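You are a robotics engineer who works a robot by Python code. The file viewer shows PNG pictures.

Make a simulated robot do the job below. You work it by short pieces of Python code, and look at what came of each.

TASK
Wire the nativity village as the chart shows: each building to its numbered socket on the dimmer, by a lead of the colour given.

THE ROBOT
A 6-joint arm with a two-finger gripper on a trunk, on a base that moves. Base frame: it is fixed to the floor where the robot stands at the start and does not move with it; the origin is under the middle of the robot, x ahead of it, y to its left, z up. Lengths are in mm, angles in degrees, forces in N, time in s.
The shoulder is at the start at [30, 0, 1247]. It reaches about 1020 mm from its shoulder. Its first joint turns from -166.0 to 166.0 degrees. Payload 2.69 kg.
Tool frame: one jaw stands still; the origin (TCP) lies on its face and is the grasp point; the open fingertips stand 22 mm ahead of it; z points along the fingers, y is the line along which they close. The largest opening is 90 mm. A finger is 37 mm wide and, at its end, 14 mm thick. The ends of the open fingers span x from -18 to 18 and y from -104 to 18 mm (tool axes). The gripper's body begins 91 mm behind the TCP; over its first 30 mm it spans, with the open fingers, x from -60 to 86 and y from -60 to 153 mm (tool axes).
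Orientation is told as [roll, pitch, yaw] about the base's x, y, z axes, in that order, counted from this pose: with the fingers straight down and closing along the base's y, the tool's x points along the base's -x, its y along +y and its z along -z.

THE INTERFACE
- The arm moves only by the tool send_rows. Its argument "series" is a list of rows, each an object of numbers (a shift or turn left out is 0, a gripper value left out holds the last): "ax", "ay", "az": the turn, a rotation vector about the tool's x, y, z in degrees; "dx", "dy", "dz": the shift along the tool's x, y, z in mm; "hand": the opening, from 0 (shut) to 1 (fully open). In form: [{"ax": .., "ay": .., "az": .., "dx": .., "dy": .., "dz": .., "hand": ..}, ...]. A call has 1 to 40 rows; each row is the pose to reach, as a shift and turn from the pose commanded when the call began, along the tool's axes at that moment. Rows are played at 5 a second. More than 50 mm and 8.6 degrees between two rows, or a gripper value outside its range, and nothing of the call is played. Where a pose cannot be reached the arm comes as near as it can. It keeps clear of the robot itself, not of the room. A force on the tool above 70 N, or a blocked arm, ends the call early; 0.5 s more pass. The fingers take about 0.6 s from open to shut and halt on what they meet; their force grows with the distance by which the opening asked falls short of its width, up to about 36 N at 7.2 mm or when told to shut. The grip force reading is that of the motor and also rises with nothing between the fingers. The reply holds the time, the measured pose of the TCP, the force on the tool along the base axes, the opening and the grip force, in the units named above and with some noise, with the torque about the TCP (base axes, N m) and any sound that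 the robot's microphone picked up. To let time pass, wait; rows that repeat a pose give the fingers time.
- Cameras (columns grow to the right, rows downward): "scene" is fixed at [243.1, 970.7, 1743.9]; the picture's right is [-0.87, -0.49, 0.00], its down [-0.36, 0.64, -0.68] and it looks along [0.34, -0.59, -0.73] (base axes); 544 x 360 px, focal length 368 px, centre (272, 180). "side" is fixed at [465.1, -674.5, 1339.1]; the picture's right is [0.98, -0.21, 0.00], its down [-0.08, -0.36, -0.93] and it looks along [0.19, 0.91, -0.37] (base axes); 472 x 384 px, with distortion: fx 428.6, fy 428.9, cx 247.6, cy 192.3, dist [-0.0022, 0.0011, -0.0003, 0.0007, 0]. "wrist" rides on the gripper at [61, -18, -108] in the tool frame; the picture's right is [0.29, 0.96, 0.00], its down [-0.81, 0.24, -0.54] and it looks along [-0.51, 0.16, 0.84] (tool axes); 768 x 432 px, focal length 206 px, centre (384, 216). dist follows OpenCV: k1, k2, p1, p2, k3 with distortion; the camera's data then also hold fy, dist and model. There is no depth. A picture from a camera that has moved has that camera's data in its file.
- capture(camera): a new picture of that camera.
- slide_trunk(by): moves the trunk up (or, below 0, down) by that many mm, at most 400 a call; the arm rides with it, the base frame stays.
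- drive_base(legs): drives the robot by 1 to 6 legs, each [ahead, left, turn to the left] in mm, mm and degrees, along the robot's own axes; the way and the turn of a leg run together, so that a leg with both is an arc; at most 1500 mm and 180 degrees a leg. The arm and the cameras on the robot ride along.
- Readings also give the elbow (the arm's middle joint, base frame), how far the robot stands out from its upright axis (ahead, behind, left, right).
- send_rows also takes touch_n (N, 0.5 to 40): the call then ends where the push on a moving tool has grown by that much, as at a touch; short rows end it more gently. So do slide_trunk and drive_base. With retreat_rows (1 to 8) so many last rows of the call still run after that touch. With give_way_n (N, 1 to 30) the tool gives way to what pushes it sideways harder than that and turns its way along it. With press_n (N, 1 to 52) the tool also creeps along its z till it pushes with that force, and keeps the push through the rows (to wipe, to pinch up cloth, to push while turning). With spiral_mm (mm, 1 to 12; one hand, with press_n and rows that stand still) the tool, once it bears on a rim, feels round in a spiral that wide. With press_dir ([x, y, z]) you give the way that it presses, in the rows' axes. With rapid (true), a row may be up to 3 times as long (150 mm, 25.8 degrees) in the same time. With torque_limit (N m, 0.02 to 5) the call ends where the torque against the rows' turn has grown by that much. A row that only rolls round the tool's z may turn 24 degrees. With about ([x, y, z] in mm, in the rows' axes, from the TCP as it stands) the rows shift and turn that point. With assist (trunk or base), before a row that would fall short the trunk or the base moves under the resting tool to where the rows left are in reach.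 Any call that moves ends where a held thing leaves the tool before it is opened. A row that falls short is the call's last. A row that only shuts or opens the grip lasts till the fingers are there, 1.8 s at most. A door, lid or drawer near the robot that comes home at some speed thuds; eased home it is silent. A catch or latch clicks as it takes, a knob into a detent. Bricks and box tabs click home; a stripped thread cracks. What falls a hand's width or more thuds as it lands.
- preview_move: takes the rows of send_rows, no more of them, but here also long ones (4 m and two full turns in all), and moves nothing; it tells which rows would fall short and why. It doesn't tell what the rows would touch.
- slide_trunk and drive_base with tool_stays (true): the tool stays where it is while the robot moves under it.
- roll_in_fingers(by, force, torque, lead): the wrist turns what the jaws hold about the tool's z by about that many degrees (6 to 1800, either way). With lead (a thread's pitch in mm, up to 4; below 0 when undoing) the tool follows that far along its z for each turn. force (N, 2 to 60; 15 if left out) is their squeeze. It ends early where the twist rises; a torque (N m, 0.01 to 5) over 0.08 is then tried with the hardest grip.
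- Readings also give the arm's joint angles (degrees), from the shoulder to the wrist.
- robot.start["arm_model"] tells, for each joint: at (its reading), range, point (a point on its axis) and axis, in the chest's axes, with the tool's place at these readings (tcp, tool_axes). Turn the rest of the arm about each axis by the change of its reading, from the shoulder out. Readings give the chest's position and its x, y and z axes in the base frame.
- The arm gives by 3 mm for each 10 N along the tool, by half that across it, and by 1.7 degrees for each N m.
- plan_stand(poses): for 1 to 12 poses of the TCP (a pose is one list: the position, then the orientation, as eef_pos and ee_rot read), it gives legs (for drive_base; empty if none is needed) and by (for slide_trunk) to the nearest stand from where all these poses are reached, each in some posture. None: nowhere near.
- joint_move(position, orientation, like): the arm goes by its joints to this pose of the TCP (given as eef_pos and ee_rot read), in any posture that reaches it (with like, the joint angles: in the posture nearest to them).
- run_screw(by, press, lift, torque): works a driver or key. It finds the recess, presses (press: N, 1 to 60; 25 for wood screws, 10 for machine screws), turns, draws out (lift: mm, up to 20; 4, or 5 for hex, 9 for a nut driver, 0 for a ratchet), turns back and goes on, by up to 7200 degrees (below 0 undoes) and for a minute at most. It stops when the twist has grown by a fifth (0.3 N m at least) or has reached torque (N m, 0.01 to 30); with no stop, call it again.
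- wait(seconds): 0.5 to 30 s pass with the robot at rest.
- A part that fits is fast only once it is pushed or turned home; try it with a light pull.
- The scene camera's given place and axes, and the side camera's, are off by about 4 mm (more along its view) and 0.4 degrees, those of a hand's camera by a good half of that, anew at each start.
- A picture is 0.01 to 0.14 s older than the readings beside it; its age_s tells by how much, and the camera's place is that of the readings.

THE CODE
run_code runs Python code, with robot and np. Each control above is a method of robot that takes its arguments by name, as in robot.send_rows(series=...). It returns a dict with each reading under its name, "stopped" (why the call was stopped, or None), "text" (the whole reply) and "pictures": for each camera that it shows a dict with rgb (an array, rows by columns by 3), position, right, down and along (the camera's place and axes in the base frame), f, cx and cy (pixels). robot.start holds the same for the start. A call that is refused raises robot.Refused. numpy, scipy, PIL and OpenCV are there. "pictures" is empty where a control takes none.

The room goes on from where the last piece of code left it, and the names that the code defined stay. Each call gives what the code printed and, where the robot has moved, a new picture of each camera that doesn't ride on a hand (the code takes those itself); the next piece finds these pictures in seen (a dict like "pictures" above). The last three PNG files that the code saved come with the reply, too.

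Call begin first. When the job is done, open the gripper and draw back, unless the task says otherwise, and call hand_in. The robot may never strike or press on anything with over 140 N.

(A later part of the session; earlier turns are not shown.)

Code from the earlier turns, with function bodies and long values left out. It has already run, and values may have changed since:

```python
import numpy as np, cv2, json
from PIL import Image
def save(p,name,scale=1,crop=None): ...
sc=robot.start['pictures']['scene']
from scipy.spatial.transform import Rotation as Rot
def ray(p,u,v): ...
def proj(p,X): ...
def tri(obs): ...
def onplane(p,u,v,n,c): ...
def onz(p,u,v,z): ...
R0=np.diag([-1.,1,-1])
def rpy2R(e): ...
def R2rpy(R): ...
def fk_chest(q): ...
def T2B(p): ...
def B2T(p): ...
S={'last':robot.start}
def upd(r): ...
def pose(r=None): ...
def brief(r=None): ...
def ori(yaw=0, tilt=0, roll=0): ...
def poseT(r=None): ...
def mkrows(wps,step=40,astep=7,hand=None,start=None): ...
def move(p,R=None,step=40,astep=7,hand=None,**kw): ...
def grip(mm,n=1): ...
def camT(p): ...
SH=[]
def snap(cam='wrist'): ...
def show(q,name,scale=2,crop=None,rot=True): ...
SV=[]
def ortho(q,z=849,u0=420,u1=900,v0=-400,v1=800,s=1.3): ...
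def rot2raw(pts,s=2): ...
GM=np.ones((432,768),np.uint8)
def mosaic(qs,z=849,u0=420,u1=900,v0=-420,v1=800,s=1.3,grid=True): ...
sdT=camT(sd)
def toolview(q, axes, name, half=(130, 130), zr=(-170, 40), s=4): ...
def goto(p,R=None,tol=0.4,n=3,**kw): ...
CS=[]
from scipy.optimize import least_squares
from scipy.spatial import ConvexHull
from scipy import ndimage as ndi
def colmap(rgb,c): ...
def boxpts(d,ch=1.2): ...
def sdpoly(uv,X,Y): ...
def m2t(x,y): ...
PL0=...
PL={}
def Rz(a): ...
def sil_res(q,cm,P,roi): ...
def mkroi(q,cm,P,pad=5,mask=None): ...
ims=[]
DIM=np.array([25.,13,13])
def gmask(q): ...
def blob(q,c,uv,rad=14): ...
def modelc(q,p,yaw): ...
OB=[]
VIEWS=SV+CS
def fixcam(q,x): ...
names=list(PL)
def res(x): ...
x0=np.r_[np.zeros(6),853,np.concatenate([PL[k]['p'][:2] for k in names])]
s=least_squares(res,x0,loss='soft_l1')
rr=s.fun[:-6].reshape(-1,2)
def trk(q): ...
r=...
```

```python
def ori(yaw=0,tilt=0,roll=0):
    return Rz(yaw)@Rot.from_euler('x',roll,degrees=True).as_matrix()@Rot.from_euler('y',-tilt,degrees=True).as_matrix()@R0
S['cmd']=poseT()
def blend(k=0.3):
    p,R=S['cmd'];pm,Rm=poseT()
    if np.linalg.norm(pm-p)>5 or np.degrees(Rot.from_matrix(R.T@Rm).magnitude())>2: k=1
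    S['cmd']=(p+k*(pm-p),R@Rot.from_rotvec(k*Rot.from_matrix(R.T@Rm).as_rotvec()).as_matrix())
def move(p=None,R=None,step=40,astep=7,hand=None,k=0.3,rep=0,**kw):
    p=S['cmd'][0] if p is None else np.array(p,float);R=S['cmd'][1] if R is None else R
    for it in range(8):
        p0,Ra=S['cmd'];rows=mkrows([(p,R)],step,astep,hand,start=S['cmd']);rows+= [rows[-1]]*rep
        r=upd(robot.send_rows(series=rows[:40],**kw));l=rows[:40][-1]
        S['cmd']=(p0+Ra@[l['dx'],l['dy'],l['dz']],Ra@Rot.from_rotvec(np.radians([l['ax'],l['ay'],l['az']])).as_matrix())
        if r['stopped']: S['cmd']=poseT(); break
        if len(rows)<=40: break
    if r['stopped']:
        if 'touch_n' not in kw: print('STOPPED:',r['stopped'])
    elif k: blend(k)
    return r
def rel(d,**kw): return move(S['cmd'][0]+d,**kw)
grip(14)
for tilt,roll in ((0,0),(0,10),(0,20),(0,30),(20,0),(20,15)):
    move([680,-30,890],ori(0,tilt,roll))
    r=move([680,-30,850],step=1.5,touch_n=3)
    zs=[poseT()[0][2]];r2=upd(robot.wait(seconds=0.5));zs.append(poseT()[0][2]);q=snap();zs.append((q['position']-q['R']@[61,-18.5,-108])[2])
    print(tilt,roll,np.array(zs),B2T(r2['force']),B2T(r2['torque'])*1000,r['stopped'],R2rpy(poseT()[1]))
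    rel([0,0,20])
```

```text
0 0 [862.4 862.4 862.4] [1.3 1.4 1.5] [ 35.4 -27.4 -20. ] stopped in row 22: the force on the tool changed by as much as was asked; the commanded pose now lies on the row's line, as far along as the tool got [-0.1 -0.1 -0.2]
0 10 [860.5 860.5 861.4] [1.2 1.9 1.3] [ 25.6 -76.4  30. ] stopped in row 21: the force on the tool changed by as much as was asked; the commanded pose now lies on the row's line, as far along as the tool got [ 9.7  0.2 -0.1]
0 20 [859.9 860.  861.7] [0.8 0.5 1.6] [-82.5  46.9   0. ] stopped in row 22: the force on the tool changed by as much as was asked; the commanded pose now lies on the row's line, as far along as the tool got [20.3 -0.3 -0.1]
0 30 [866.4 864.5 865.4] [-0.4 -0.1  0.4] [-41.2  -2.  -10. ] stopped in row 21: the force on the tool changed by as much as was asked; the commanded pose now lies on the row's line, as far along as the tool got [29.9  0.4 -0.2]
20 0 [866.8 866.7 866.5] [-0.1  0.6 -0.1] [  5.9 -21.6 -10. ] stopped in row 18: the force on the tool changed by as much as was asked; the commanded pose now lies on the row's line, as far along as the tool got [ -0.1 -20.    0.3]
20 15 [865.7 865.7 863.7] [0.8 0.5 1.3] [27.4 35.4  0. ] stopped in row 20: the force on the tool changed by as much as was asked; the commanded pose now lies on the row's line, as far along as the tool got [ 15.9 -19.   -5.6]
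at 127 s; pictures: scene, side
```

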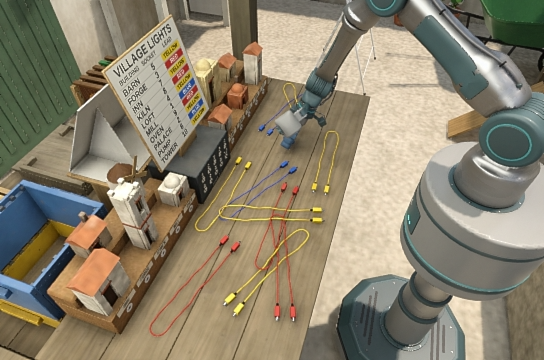

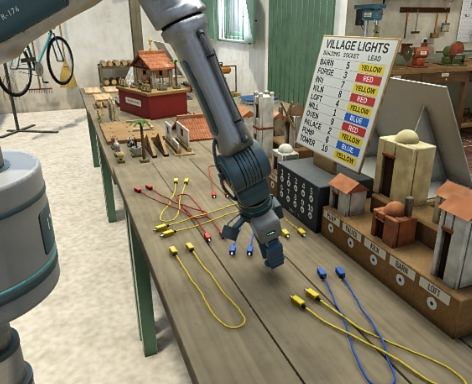

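```python
ZT=842.3
scT=camT(sc)
for n,a,b in (('chartBL',(487,515),(890,428)),('chartBR',(625,330),(1080,519)),('chartTL',(308,215),(973,105)),('chartTR',(513,45),(1203,117)),('dimTL',(597,543),(835,485)),('dimTR',(681,390),(957,563))):
    print(n,*tri([(scT,a[0]/3,a[1]/3),(sdT,b[0]/3,b[1]/3)]))
CAL=np.array([0.79,0.68,-4.15,0.37,0.6,0.2])
CAMP=np.array([61,-18.5,-108.])
def snap(cam='wrist'):
    r=robot.capture(camera=cam);q=camT(r['pictures'][cam]);q['tcp'],q['R']=poseT();q['open']=S['last']['opening'];q['cmd']=S['cmd'];q['id']=len(SH)
    if cam=='wrist':
        q['raw']={k:q[k] for k in('position','right','down','along')}
        q['tcp']=(q['tcp']+q['position']-q['R']@CAMP+S['cmd'][0])/3 if np.linalg.norm(S['cmd'][0]-q['tcp'])<3 else (q['tcp']+q['position']-q['R']@CAMP)/2
        q['position']=q['tcp']+q['R']@CAMP
        q=fixcam(q,CAL)
    SH.append(q);return q
move([680,-30,1000],ori(0,0));grip(0)
BV=[]
for p,R in (([780,-230,1090],ori(-90,0)),([780,-80,1090],ori(-90,0)),([760,100,1060],ori(0,20)),([780,380,1090],ori(90,0)),([780,560,1090],ori(90,0))):
    if R is not None and abs(R2rpy(R)[2]-R2rpy(S['cmd'][1])[2])>45: move([690,p[1],1090]);move(None,R)
    move(p,R);brief();BV.append(snap())
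show(BV[0],'a.png');show(BV[3],'b.png');show(BV[4],'c.png')
```

```text
chartBL [ 941.7  326.1 1008.1] [0.8 0.8]
chartBR [ 943.2   25.3 1007.5] [2.1 2.1]
chartTL [1016.3  328.6 1306.3] [0.7 0.7]
chartTR [1014.8   21.6 1306.3] [0.3 0.3]
dimTL [858.4 289.5 966.7] [6.6 6.6]
dimTR [860.6  64.8 971.4] [1.3 1.3]
t 136.1 T [ 781.3 -230.2 1089.5] rpyT [  0.2   0.  -90.3] F [-0.2 -0.1 -0.1] open 0.0 27.6 q [31.6 69.2  0.  30.1 -0.1 80.2 59. ] stop None
t 138.0 T [ 780.8  -78.7 1089.8] rpyT [  0.2  -0.1 -90.3] F [ 0.4 -0.3  0.1] open 0.0 27.7 q [21.2 53.   0.  63.  -0.1 63.6 69.4] stop None
t 144.6 T [ 760.   101.4 1059.9] rpyT [  0.  -19.8  -0. ] F [0.1 0.5 0.2] open 0.0 28.2 q [  7.7  38.4   0.  100.1   7.   21.7 -13.5] stop None
t 151.6 T [ 780.6  379.9 1090.2] rpyT [ 0.4  0.1 89.6] F [-0.4 -0.2 -0.6] open 0.0 27.8 q [-17.   50.9   0.   67.    0.1  62.2 -72.5] stop None
t 153.7 T [ 779.8  563.9 1091.6] rpyT [-0.2 -0.1 90.3] F [-0.2  0.  -0.2] open 0.0 27.4 q [-30.2  66.3   0.   36.    0.   77.3 -59.7] stop None
at 154 s; pictures: scene, side, a.png, b.png, c.png
```

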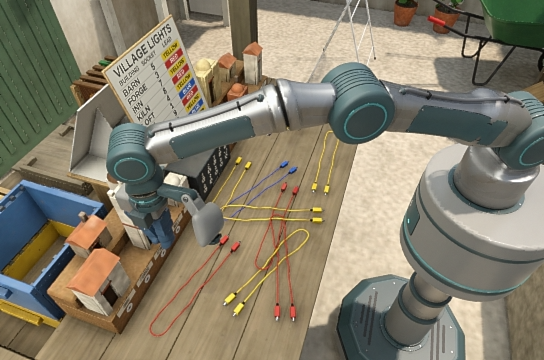

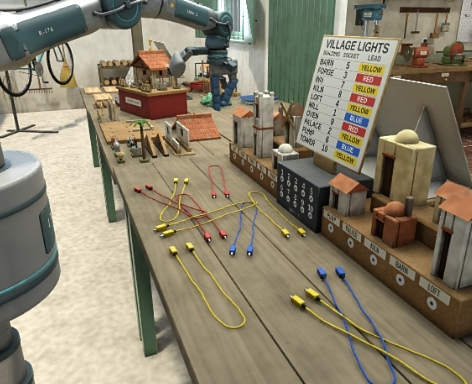

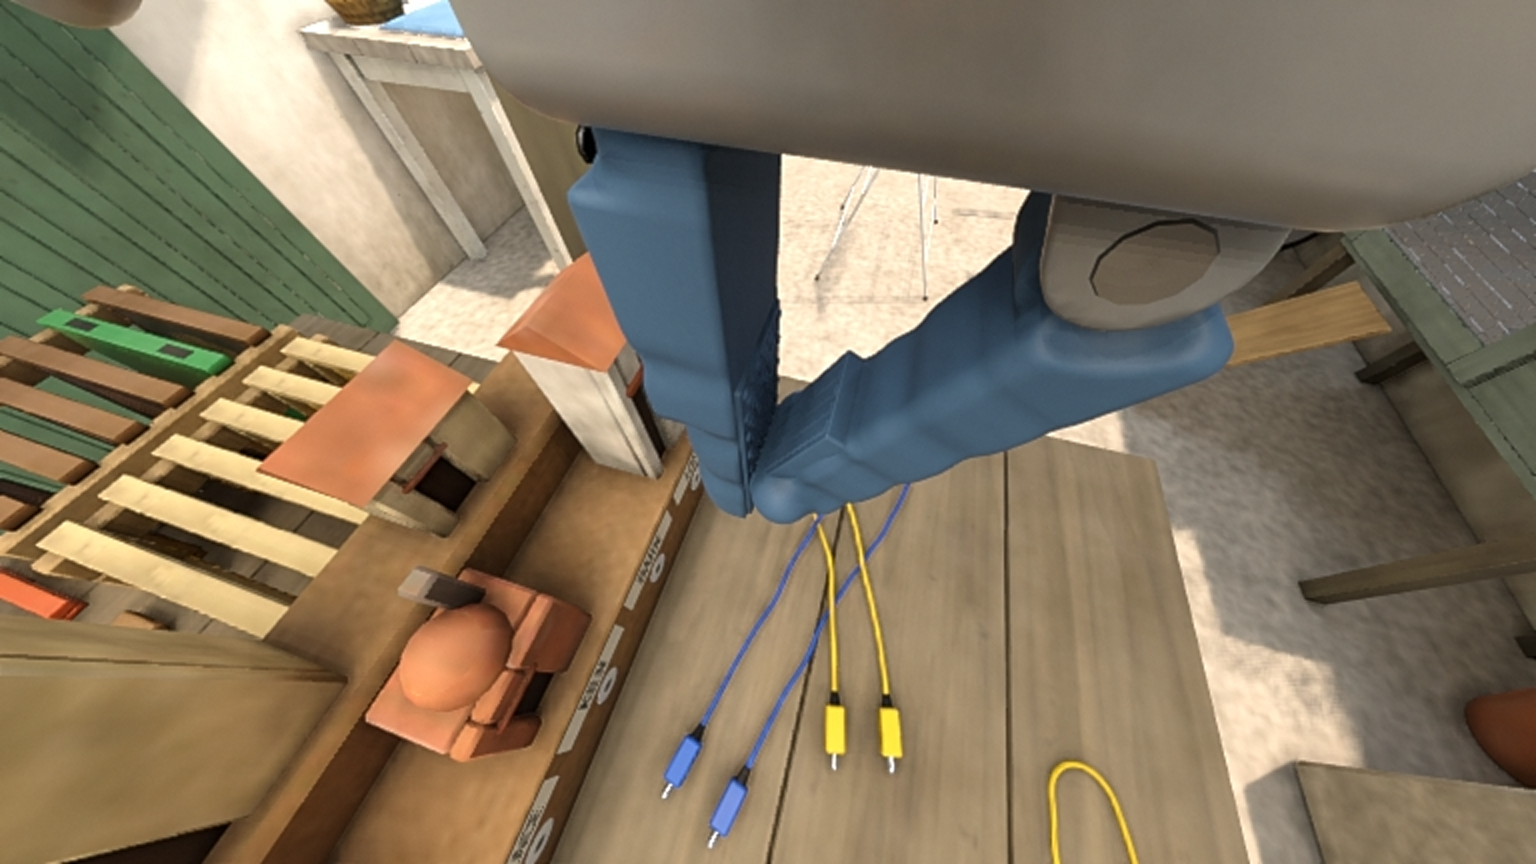

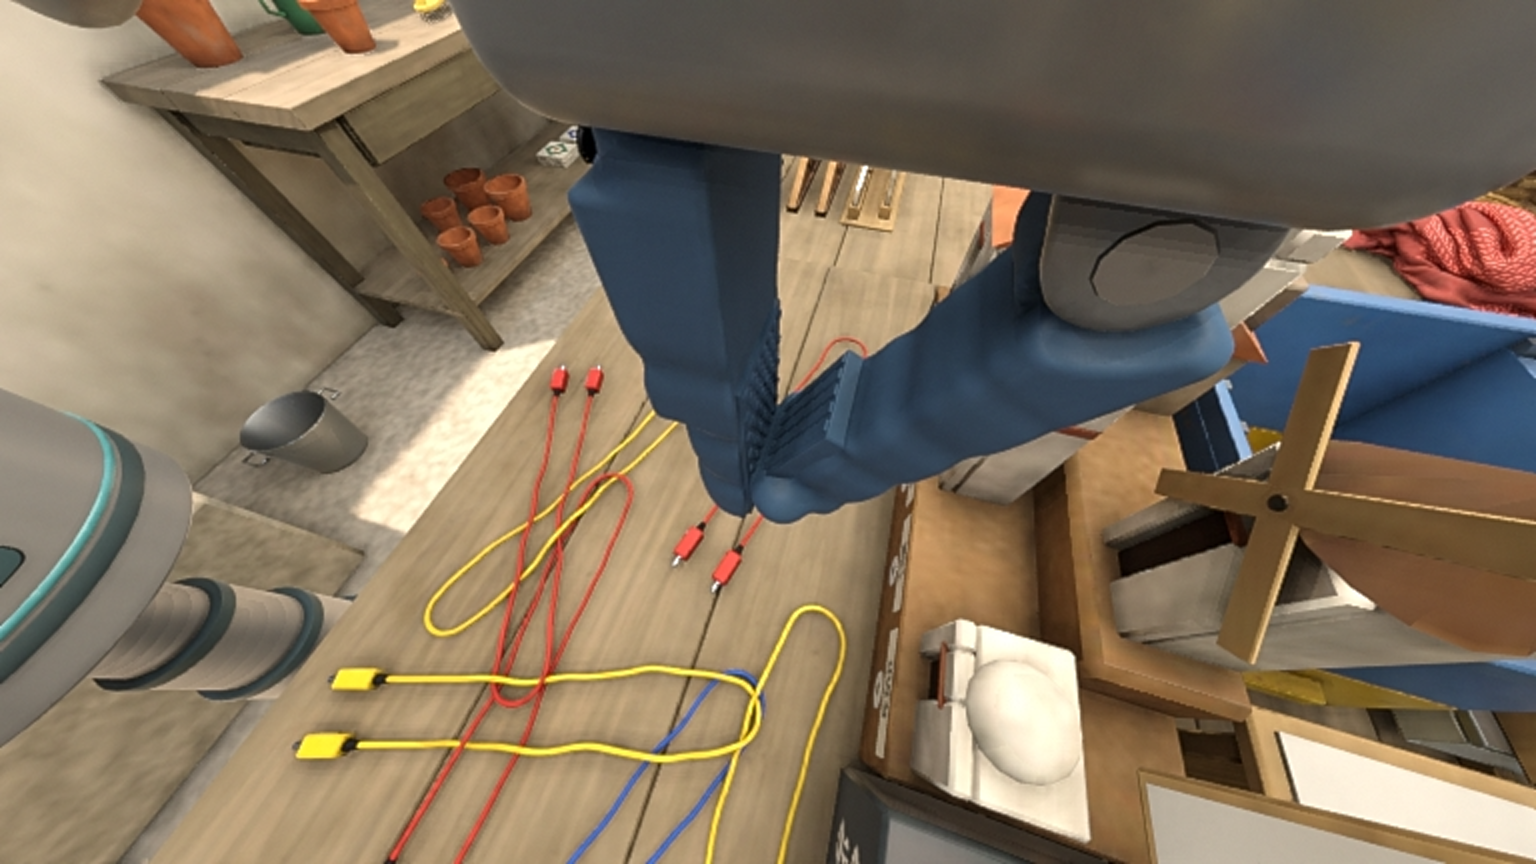

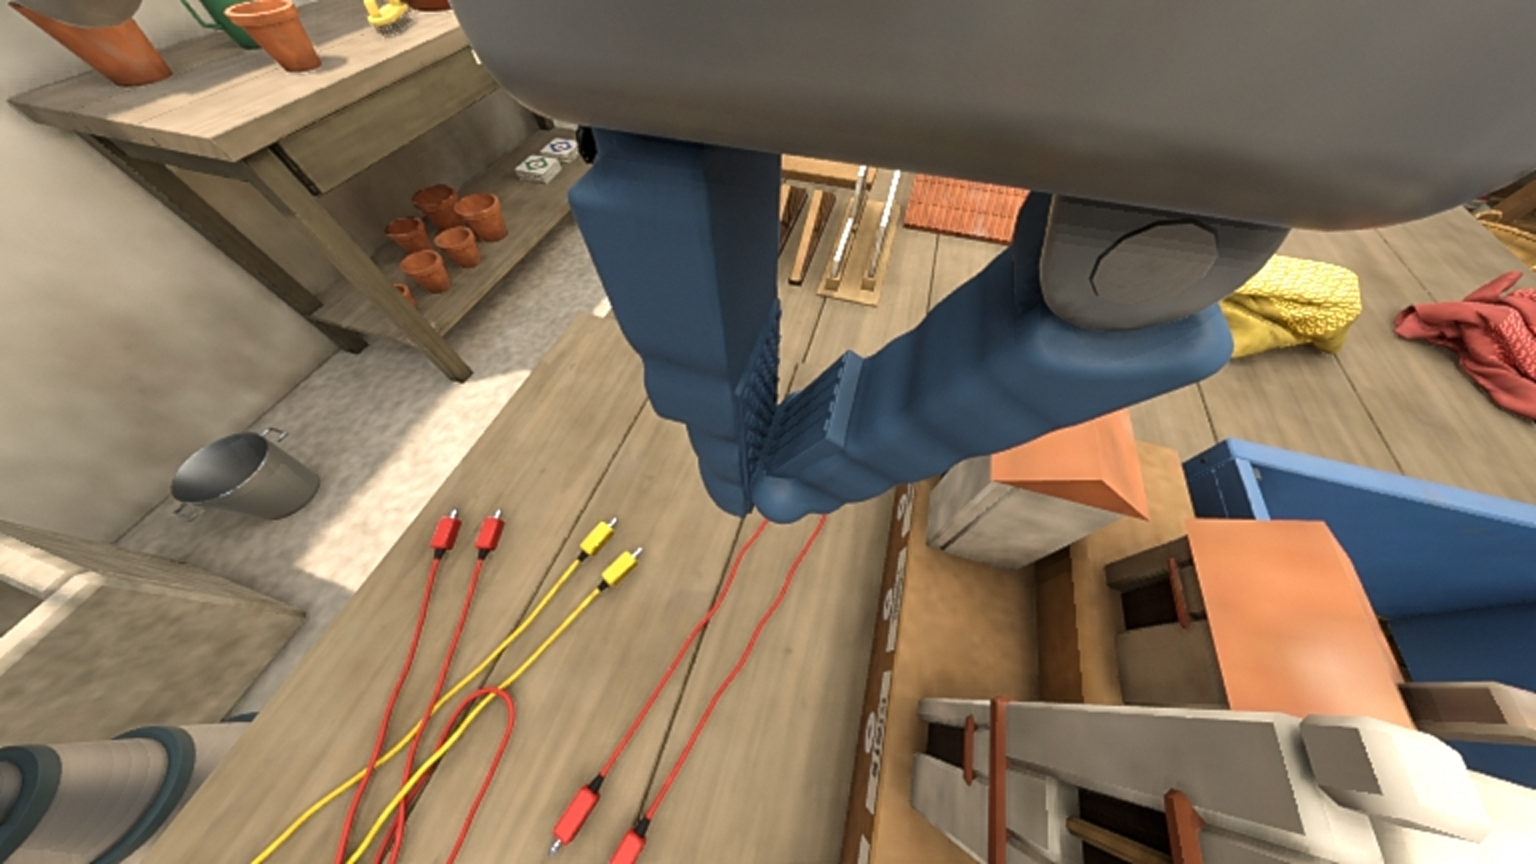

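```python
move([680,400,1090]);move([620,120,1090],ori(45,0))
r=upd(robot.slide_trunk(by=-200,tool_stays=True));S['cmd']=poseT();brief();print(r['text'])
P_=s.x[7:].reshape(-1,2)
for i,k in enumerate(names):
    if any(o[1]==k for o in OB): PL[k]['p']=np.r_[P_[i],848.8]
    else: PL[k]['p'][2]=848.8
def fingermask(q):
    f=q['rgb'].astype(float);R,G,B=f[...,0],f[...,1],f[...,2]
    m=(B>R*1.2)&(B<G*1.55)&(G>R*1.12)&(B<175)
    m=ndi.binary_opening(m,np.ones((3,3)));return ~ndi.binary_dilation(m,iterations=2)
def fitplug(q,pl,free='uvy',show_=None):
    cm=colmap(q['rgb'],pl['c']);fm=fingermask(q);x=np.r_[pl['p'][:2],pl['yaw']]
    PP=lambda x: boxpts(DIM)@Rz(x[2]).T+[x[0],x[1],848.8]
    for pad in (10,5,3):
        roi=mkroi(q,cm,PP(x),pad,fm)
        s=least_squares(lambda x:sil_res(q,None,PP(x),roi),x,loss='soft_l1',f_scale=0.3);x=s.x
    return np.r_[x[:2],848.8],x[2],np.sqrt(np.mean(s.fun**2))
def overlay(q,polys,c,half=60,sc_=6,pts=()):
    c=np.array(c).astype(int);x0,y0=max(0,c[0]-half),max(0,c[1]-half)
    im=cv2.resize(q['rgb'][y0:y0+2*half,x0:x0+2*half],None,fx=sc_,fy=sc_,interpolation=cv2.INTER_CUBIC)
    for P in polys:
        uv=(proj(q,P)-[x0,y0])*sc_;h=uv[ConvexHull(uv).vertices];cv2.polylines(im,[np.round(h).astype(np.int32)],True,(0,255,0),1)
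    for p in pts: cv2.drawMarker(im,tuple(np.round((proj(q,p)-[x0,y0])*sc_).astype(int)),(255,0,255),cv2.MARKER_CROSS,9,1)
    return np.ascontiguousarray(im[::-1,::-1])
def grasp_pose(pl,tilt=0,roll=15,front=26,gap=2.0,h=0):
    # TCP for the grasp; front: body front ahead of the TCP; gap: fixed face to the plug's upper edge
    R=ori(pl['yaw'],tilt,roll);Q=Rz(pl['yaw']);zt=ZT+20*np.cos(np.radians(roll))*np.cos(np.radians(tilt))+h
    dz=zt-(ZT+13);y=6.5+gap/np.cos(np.radians(roll))-dz*np.tan(np.radians(roll))
    p=pl['p']+Q@[12.5-front,y,0];p[2]=zt
    return p,R
pl=PL['Y4a'];pl['yaw']=93.5
p,R=grasp_pose(pl);grip(26)
move(p+[0,0,45],R);brief();q=snap();f=fitplug(q,pl);print(pl,f)
pl['p'],pl['yaw']=f[:2]
Image.fromarray(overlay(q,[boxpts(DIM)@Rz(pl['yaw']).T+pl['p']],proj(q,pl['p']))).save('a.png');show(q,'b.png')
```

```text
t 162.1 T [ 620.1  120.4 1089.3] rpyT [ 0.1  0.1 44.9] F [-0.3  0.8  0. ] open 0.0 27.3 q [  6.3  14.4   0.   97.3  -0.1  68.1 -50.9] stop None
time: 162.1
eef_pos: [584.9, 238.6, 1089.3]
ee_rot: [0.1, 0.1, 56.1]
force: [-0.4, 0.7, 0.0]
torque: [0.0, 0.0, 0.02]
opening: 0.0
finger_force: 27.3
joint angles: [6.3, 14.4, 0.0, 97.3, -0.1, 68.1, -50.9]
elbow: [221.8, 207.9, 1430.5]
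trunk travel left (down, up): [-116.0, 424.0]
robot x, y, heading: [49.0, 185.4, 11.4]
stands out: [591.0, 270.0, 270.0, 270.0]
chest position: [56.2, 187.4, 1047.5]
chest axes: [[0.98, 0.199, -0.0026], [-0.199, 0.98, 0.0002], [0.0026, 0.0003, 1.0]]
t 164.8 T [540.   98.4 905.1] rpyT [14.7  0.2 93.7] F [0.1 0.4 0.8] open 26.2 0.1 q [  8.6  25.4   0.  114.   -3.9  54.8 -99.3] stop None
{'c': 'y', 'p': array([544.5, 112. , 848.8]), 'yaw': 93.5} (array([545.5, 113. , 848.8]), np.float64(87.79703411034473), np.float64(0.1552715715343191))
at 165 s; pictures: scene, side, a.png, b.png
```

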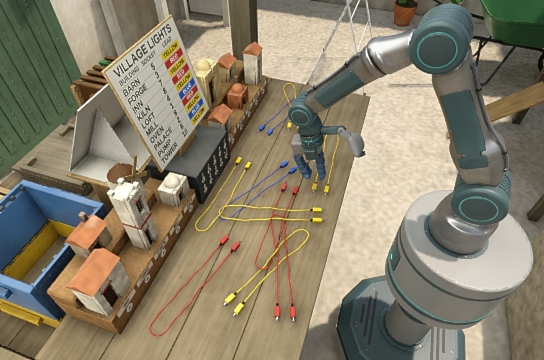

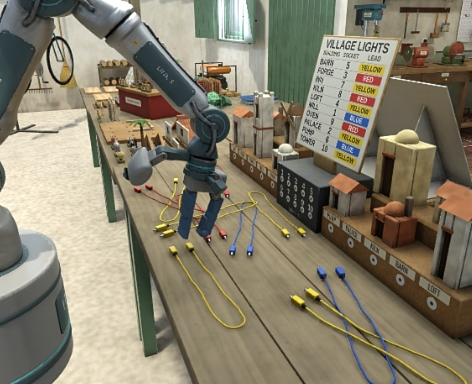

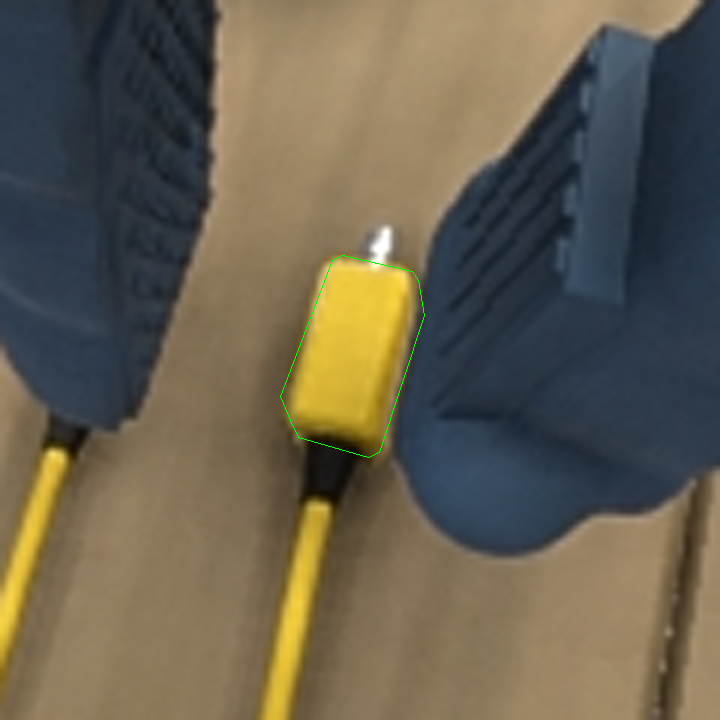

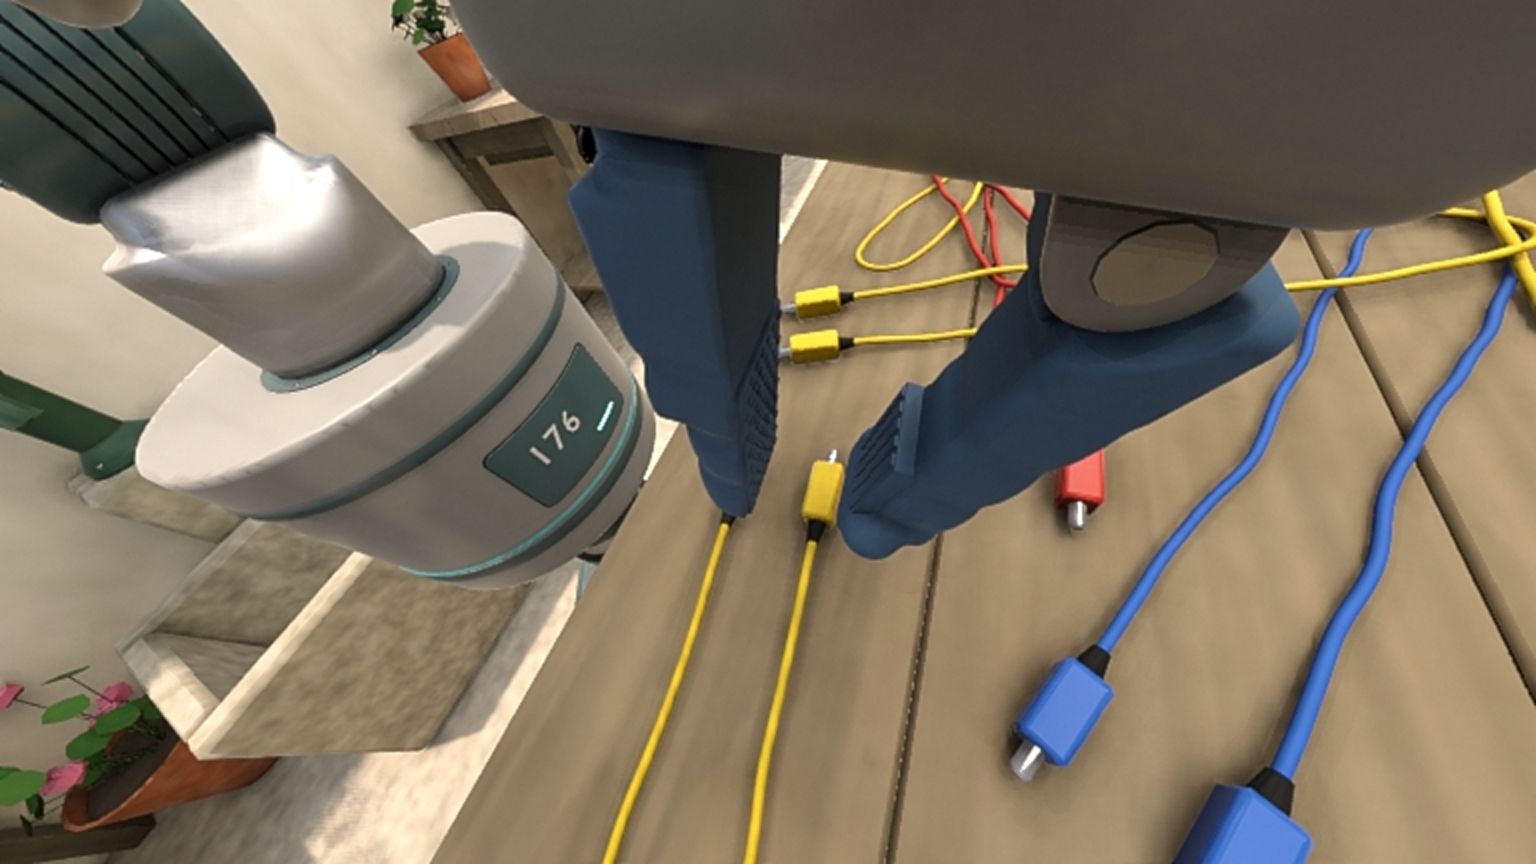

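```python
qh=q
VV=[fixcam(v,CAL) for v in CS]+[qh]
sets=[('Y4a',[0,1,2,3,4]),('Y4b',[1,2]),('Y3a',[1,4]),('Y3b',[1,4]),('B1b',[1,4]),('R2a',[2,3])]
items=[(k,i) for k,l in sets for i in l];ks=[k for k,_ in sets]
cms={(k,i):colmap(VV[i]['rgb'],PL[k]['c']) for k,i in items};fms=[fingermask(v) for v in VV]
x=np.r_[24.5,12.3,[PL[k]['yaw'] for k in ks],np.concatenate([PL[k]['p'][:2] for k,i in items])]
def PPj(x,j): k=items[j][0];return boxpts([x[0],x[1],x[1]],1.0)@Rz(x[2+ks.index(k)]).T+np.r_[x[8+2*j:10+2*j],ZT+x[1]/2]
for pad in(7,4,3):
    rois=[mkroi(VV[i],cms[(k,i)],PPj(x,j),pad,fms[i]) for j,(k,i) in enumerate(items)]
    s2=least_squares(lambda x:np.concatenate([sil_res(VV[i],None,PPj(x,j),rois[j]) for j,(k,i) in enumerate(items)]),x,loss='soft_l1',f_scale=0.3);x=s2.x
print(np.round(x[:8],2).tolist());print(x[8:].reshape(-1,2).T)
ims=[overlay(VV[i],[PPj(x,j)],proj(VV[i],PL[k]['p']),36,5) for j,(k,i) in enumerate(items)]
Image.fromarray(np.vstack([np.hstack(ims[i*5:i*5+5]) for i in range(3)])).save('a.png')
```

```text
[26.04, 12.6, 94.03, 91.87, -162.97, -163.47, -117.47, -91.8]
[[545.3 544.1 544.7 543.4 544.7 504.5 505.  504.8 506.2 513.8 515.5 630.6 632.4 637.7 636.8]
 [111.9 112.3 111.9 112.6 113.  109.8 109.3 236.6 236.9 198.9 199.6  61.4  61.8 142.9 142.2]]
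at 165 s; pictures: a.png
```

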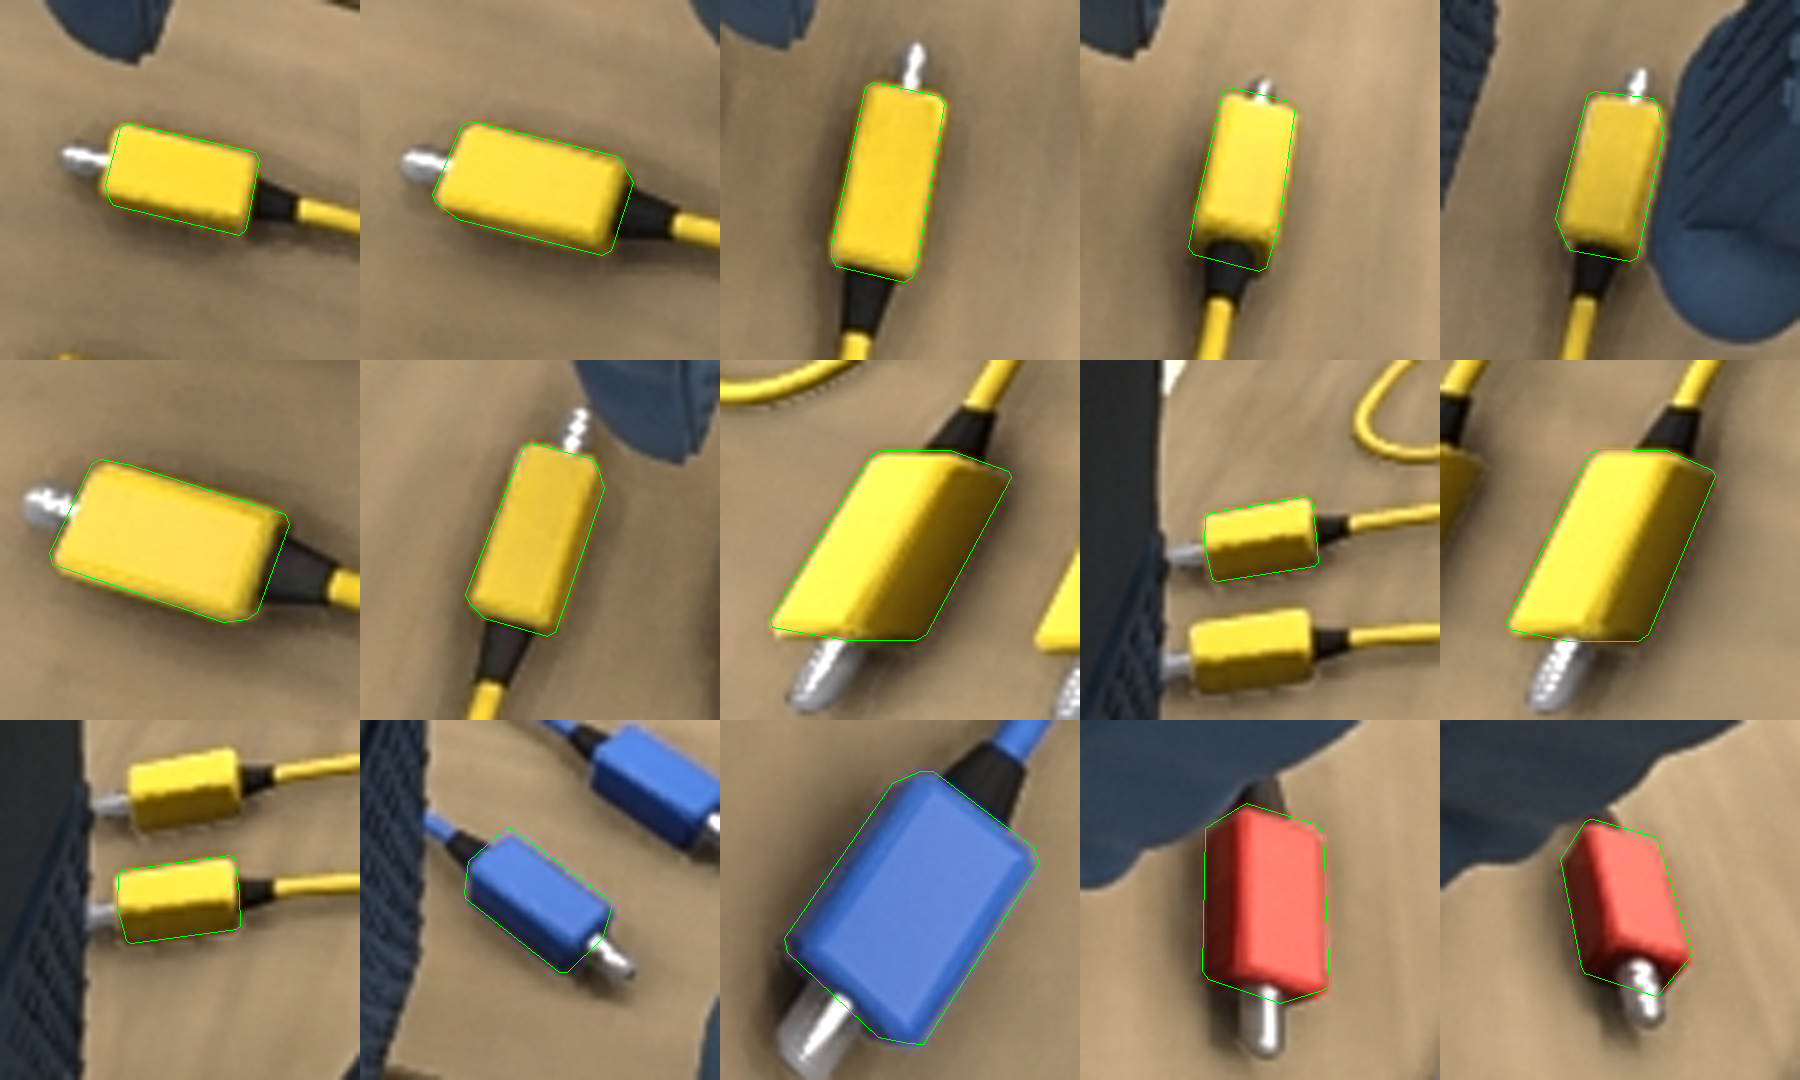

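```python
DIM=np.array([26.,12.6,12.6]);ZP=ZT+6.3
BOX=boxpts(DIM,1.0)
an=np.linspace(0,2*np.pi,16,endpoint=False)
def ring(x,r): return np.stack([np.full(16,x),r*np.cos(an),r*np.sin(an)],1)
BOOT=np.vstack([ring(-13,3.9),ring(-21,2.3)])
PIN=np.vstack([ring(13,2.5),ring(21,2.5),ring(22.3,1.9),ring(23,0.8)])
def darkmap(rgb): return np.clip((95-rgb.astype(np.float32).max(-1))/45,0,1)
def plug_res(q,c,Q,roi):
    X,Y,m,dk=roi
    b=np.clip(0.5-sdpoly(proj(q,BOX@Q.T+c),X,Y)/1.8,0,1);t=np.clip(0.5-sdpoly(proj(q,BOOT@Q.T+c),X,Y)/1.8,0,1)
    if (q['position']-c)@Q[:,0]<-13: b=b*(1-t)
    else: t=t*(1-b)
    return np.r_[b-m,0.6*(t-dk)*(1-m)]
def plug_roi(q,cm,dk,c,Q,pad,fm):
    P=np.vstack([BOX,BOOT])@Q.T+c
    X,Y,m=mkroi(q,cm,P,pad,fm);_,_,d=mkroi(q,dk,P,pad,fm);return X,Y,m,d
def fitplug(q,pl):
    cm=colmap(q['rgb'],pl['c']);dk=darkmap(q['rgb']);fm=fingermask(q);x0=np.r_[pl['p'][:2],pl['yaw']];x=np.zeros(3)
    cc=lambda x:np.r_[x0[:2]+x[:2],ZP]
    for pad in (12,6,3):
        roi=plug_roi(q,cm,dk,cc(x),Rz(x0[2]+x[2]),pad,fm)
        s=least_squares(lambda y:plug_res(q,cc(y-100),Rz(x0[2]+y[2]-100),roi),x+100,loss='soft_l1',f_scale=0.3,diff_step=1e-3,x_scale=[1,1,3]);x=s.x-100
    return cc(x),x0[2]+x[2],np.sqrt(np.mean(s.fun**2))
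def plugpolys(c,Q): return [P@Q.T+c for P in(BOX,BOOT,PIN)]
f=fitplug(qh,pl);print(f);pl['p'],pl['yaw']=f[:2]
p,R=grasp_pose(pl);move(p+[0,0,18],R,k=0);q=snap();f=fitplug(q,pl);print(f,q['tcp'],S['cmd'][0])
i1=overlay(q,plugpolys(f[0],Rz(f[1])),proj(q,f[0]),50,6)
move(p+[0,0,4],k=0);r=move(p-[0,0,4],step=1,touch_n=2.5);brief()
q=snap();i2=overlay(q,[],proj(q,f[0]),50,6)
grip(0,3);brief()
q=snap();i3=overlay(q,[],proj(q,f[0]),50,6)
Image.fromarray(np.hstack([i1,i2,i3])).save('a.png')
```

```text
(array([545.4, 111.6, 848.6]), np.float64(91.19526172744504), np.float64(0.1757308986174877))
(array([544. , 113.5, 848.6]), np.float64(92.06028290523771), np.float64(0.17456807380779693)) [539.2  97.7 878.6] [538.8  98.  879.6]
t 167.2 T [539.6  95.8 865.4] rpyT [14.7  0.  91. ] F [0.8 1.4 0.6] open 26.2 0.1 q [  9.1  29.9   0.  114.7  -3.3  49.8 -97.5] stop stopped in row 3: the force on the tool changed by as much as was asked; the commanded pose now lies on the row's line, as far along as the tool got
t 168.2 T [539.5  96.8 865.5] rpyT [14.7  0.  91.1] F [-0.6 -0.6  0.4] open 10.4 35.8 q [  9.2  29.9   0.  114.8  -3.3  49.8 -97.6] stop None
at 168 s; pictures: scene, side, a.png
```

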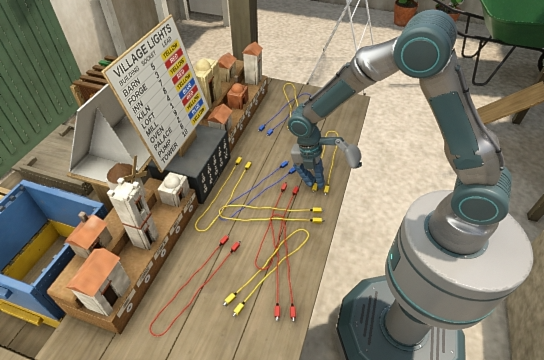

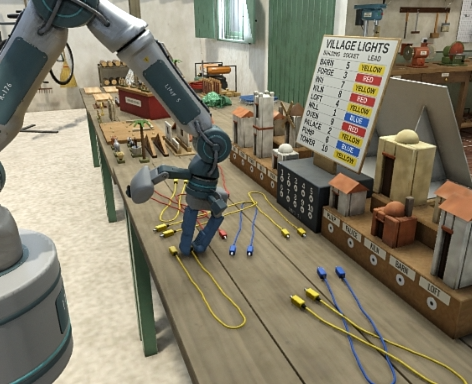

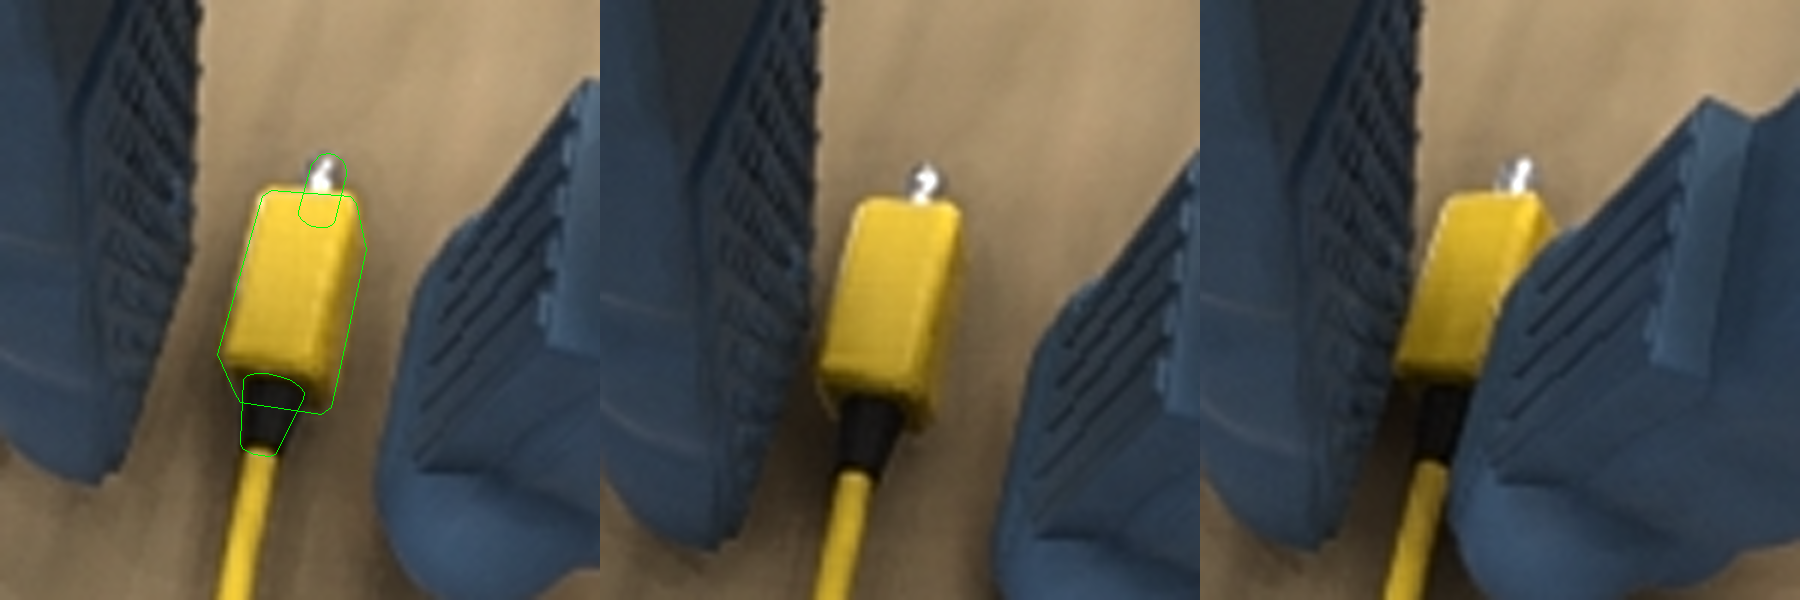

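```python
r=rel([0,0,10],step=3);brief();q1=snap()
r=rel([0,0,25],step=8);brief();q2=snap()
upd(robot.wait(seconds=2));brief();q3=snap()
c=proj(q1,q1['tcp']+q1['R']@[-14,-6,14])
Image.fromarray(np.hstack([overlay(q,[],c,50,6) for q in(q1,q2,q3)])).save('a.png')
qs=snap('side');cc=proj(qs,q3['tcp']).astype(int);show(qs,'b.png',10,(cc[0]-40,cc[1]-40,cc[0]+40,cc[1]+40),False)
```

```text
t 169.4 T [539.6  97.5 875.1] rpyT [14.7  0.  91.1] F [ 0.7 -0.9 -0.7] open 10.4 36.0 q [  9.1  28.8   0.  114.7  -3.2  51.  -97.6] stop None
t 170.5 T [540.6  97.9 898.6] rpyT [14.7  0.  91.1] F [ 0.1 -0.5 -0.3] open 10.4 36.0 q [  9.1  26.2   0.  114.1  -3.1  54.1 -97.8] stop None
t 172.5 T [540.5  97.8 898.3] rpyT [14.7  0.  91.1] F [-0.2 -0.7 -0.2] open 10.4 35.7 q [  9.1  26.2   0.  114.1  -3.1  54.1 -97.8] stop None
at 172 s; pictures: scene, side, a.png, b.png
```

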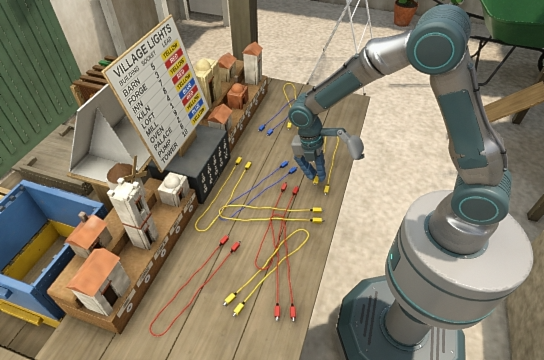

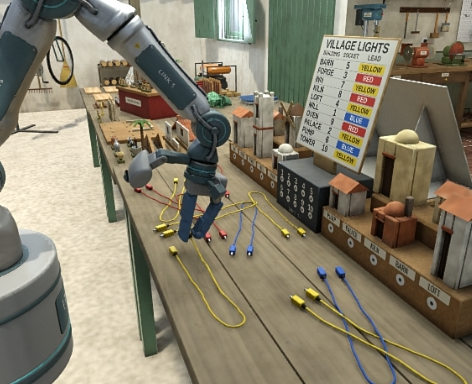

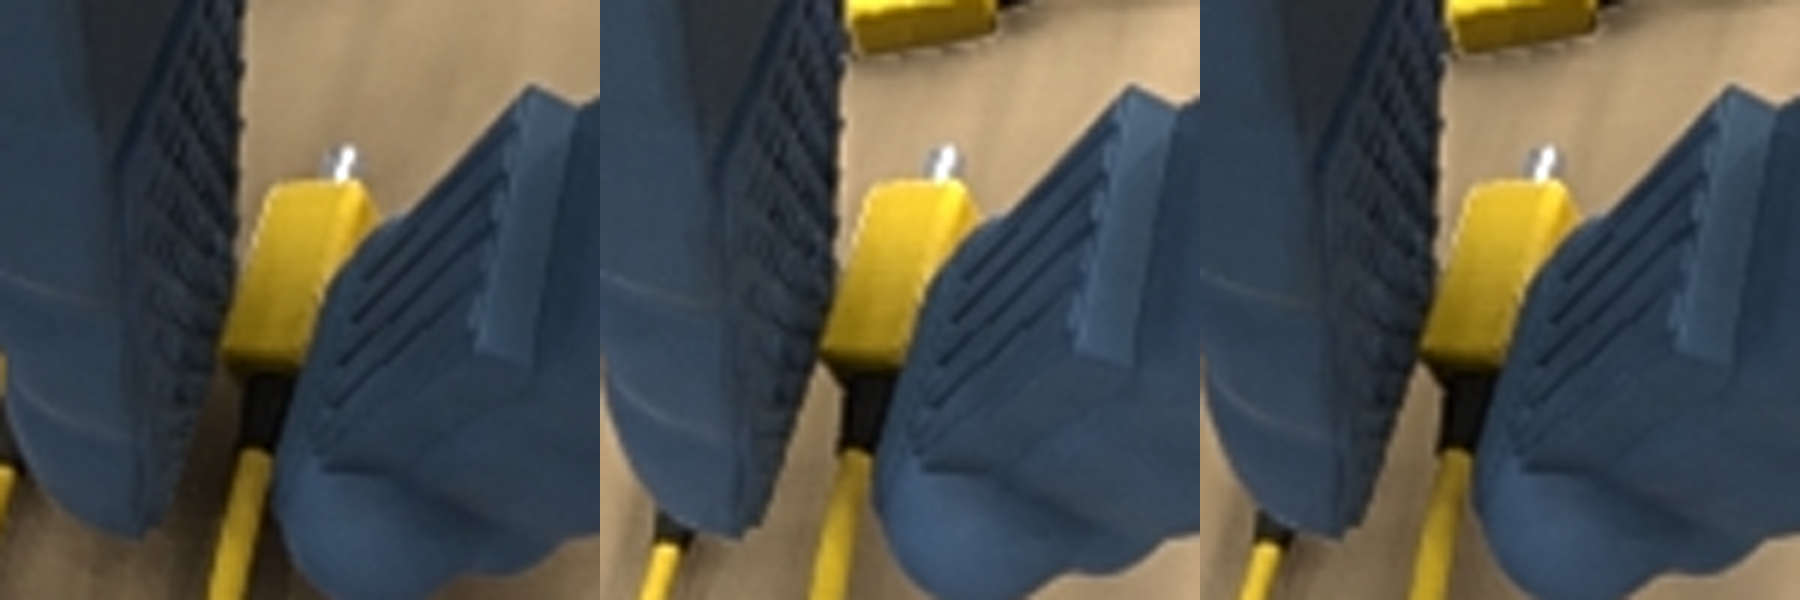

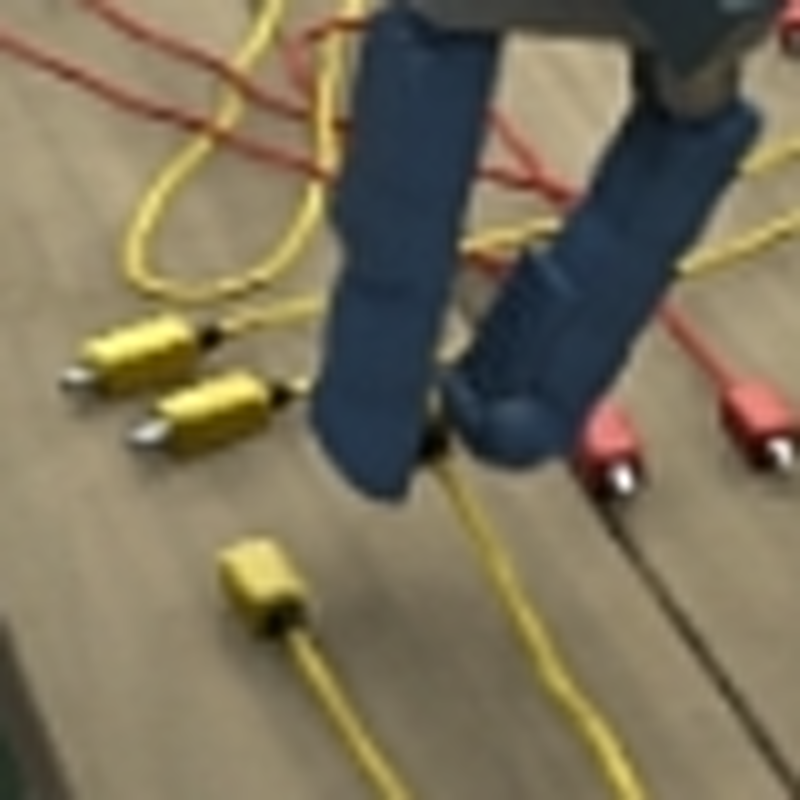

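```python
def toolcam(q):
    o=dict(q);R=q['R'];o['position']=(q['position']-q['tcp'])@R
    for k in('right','down','along'):o[k]=q[k]@R
    return o
TC=toolcam(q3)
print({k:np.round(TC[k],3).tolist() for k in('position','right','down','along')})
def Qh(a): # plug axes in the tool frame from yaw (left +), pitch (pin down +), roll
    return R0@Rot.from_euler('xyz',[a[2],a[1],a[0]],degrees=True).as_matrix()
def brightmap(rgb):
    f=rgb.astype(np.float32);return np.clip((f[...,2]/(f[...,0]+5)-0.72)/0.2,0,1)*(f.max(-1)>60)
def fithand(q,col,x0,prior=(0,0,0.0,0,0,0)):
    t=toolcam(q);cm=colmap(q['rgb'],col);dk=darkmap(q['rgb']);fm=fingermask(q);x=np.array(x0,float);x0=x.copy()
    for pad in (8,4,3):
        roi=plug_roi(t,cm,dk,x[:3],Qh(x[3:]),pad,fm)
        s=least_squares(lambda y:np.r_[plug_res(t,y[:3]-100,Qh(y[3:]-100),roi),(y-100-x0)*prior],x+100,loss='soft_l1',f_scale=0.3,diff_step=1e-3,x_scale=[1,1,1,3,3,3]);x=s.x-100
    return x,np.sqrt(np.mean(s.fun**2))
ims=[]
for x0 in ([-14,-7,14,0,0,-15],[-14,-7,14,0,0,-30],[-14,-7,14,0,0,15]):
    x,e=fithand(q3,'y',x0);print(x,e)
    ims.append(overlay(TC,plugpolys(x[:3],Qh(x[3:])),proj(TC,x[:3]),36,8))
Image.fromarray(np.hstack(ims)).save('a.png')
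print('expected from table',(f[0]-SH[-5]['tcp'])@SH[-5]['R'])
```

```text
{'position': [61.79, -17.82, -112.15], 'right': [0.285, 0.959, 0.001], 'down': [-0.814, 0.242, -0.528], 'along': [-0.506, 0.149, 0.849]}
[-20.   -6.3  21.7  -2.5  -6.  -18.6] 0.12688360272483012
[-20.   -6.3  21.7  -2.5  -6.  -18.6] 0.12688360265581708
[-25.6  -4.4  29.5  -1.9 -19.2  20.2] 0.12298907495881059
expected from table [-16.9  -8.6  14.4]
at 172 s; pictures: a.png
```

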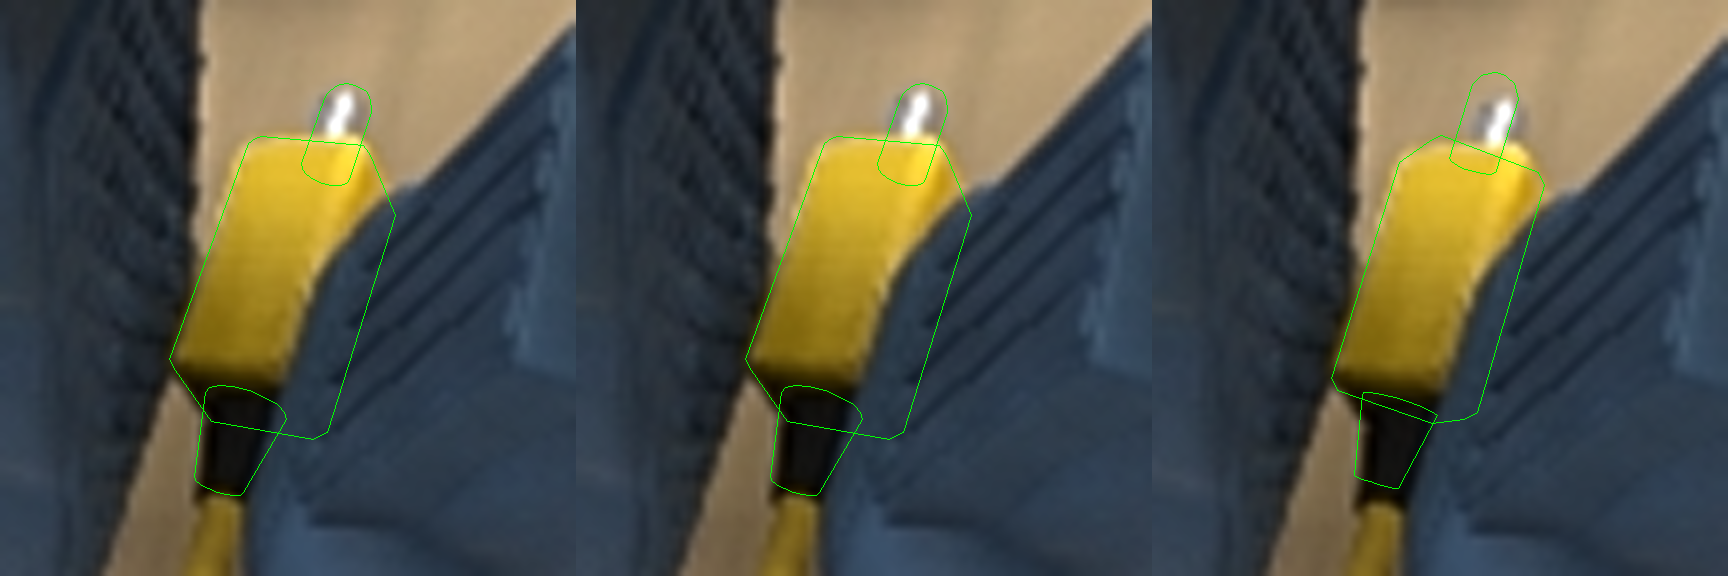

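```python
move([545,60,980],ori(60,0,5));move([540,-150,1040],ori(-30,0,0))
C2=np.array([480,-400,1150.])
d=C2-sdT['position'];d/=np.linalg.norm(d)
zt=np.array([0,0,-1.]);zt=zt-d*(zt@d);zt/=np.linalg.norm(zt)
Ra=np.stack([d,np.cross(zt,d),zt],1)
move(C2,Ra);upd(robot.wait(seconds=0.5));brief()
def multi(n=6):
    qs=[snap('side') for i in range(n)];q=qs[0];q['rgb']=np.mean([x['rgb'] for x in qs],0).astype(np.uint8);return q
qa=multi();i1=toolview(qa,(1,-25),None,(50,30),(-40,40),10)
Rb=Ra@Rot.from_euler('z',-70,degrees=True).as_matrix()
move(C2,Ra@Rot.from_euler('z',-90,degrees=True).as_matrix());upd(robot.wait(seconds=0.5));brief();qb=multi();i2=toolview(qb,(0,-7),None,(50,30),(-40,40),10)
Image.fromarray(np.hstack([i1,i2])).save('a.png')
```

```text
t 181.0 T [ 480.6 -399.7 1149.9] rpyT [   0.   -26.  -113.4] F [-0.3 -0.5 -1.1] open 10.4 35.4 q [ 50.1  31.2   0.   65.9 -24.3  72.1  69. ] stop None
t 186.4 T [ 479.8 -399.2 1150.4] rpyT [-26.3   0.  -23.9] F [ 0.2 -0.5  0. ] open 10.4 35.4 q [ 50.   31.4   0.   65.8 -24.6  72.3 -20.3] stop None
at 187 s; pictures: scene, side, a.png
```

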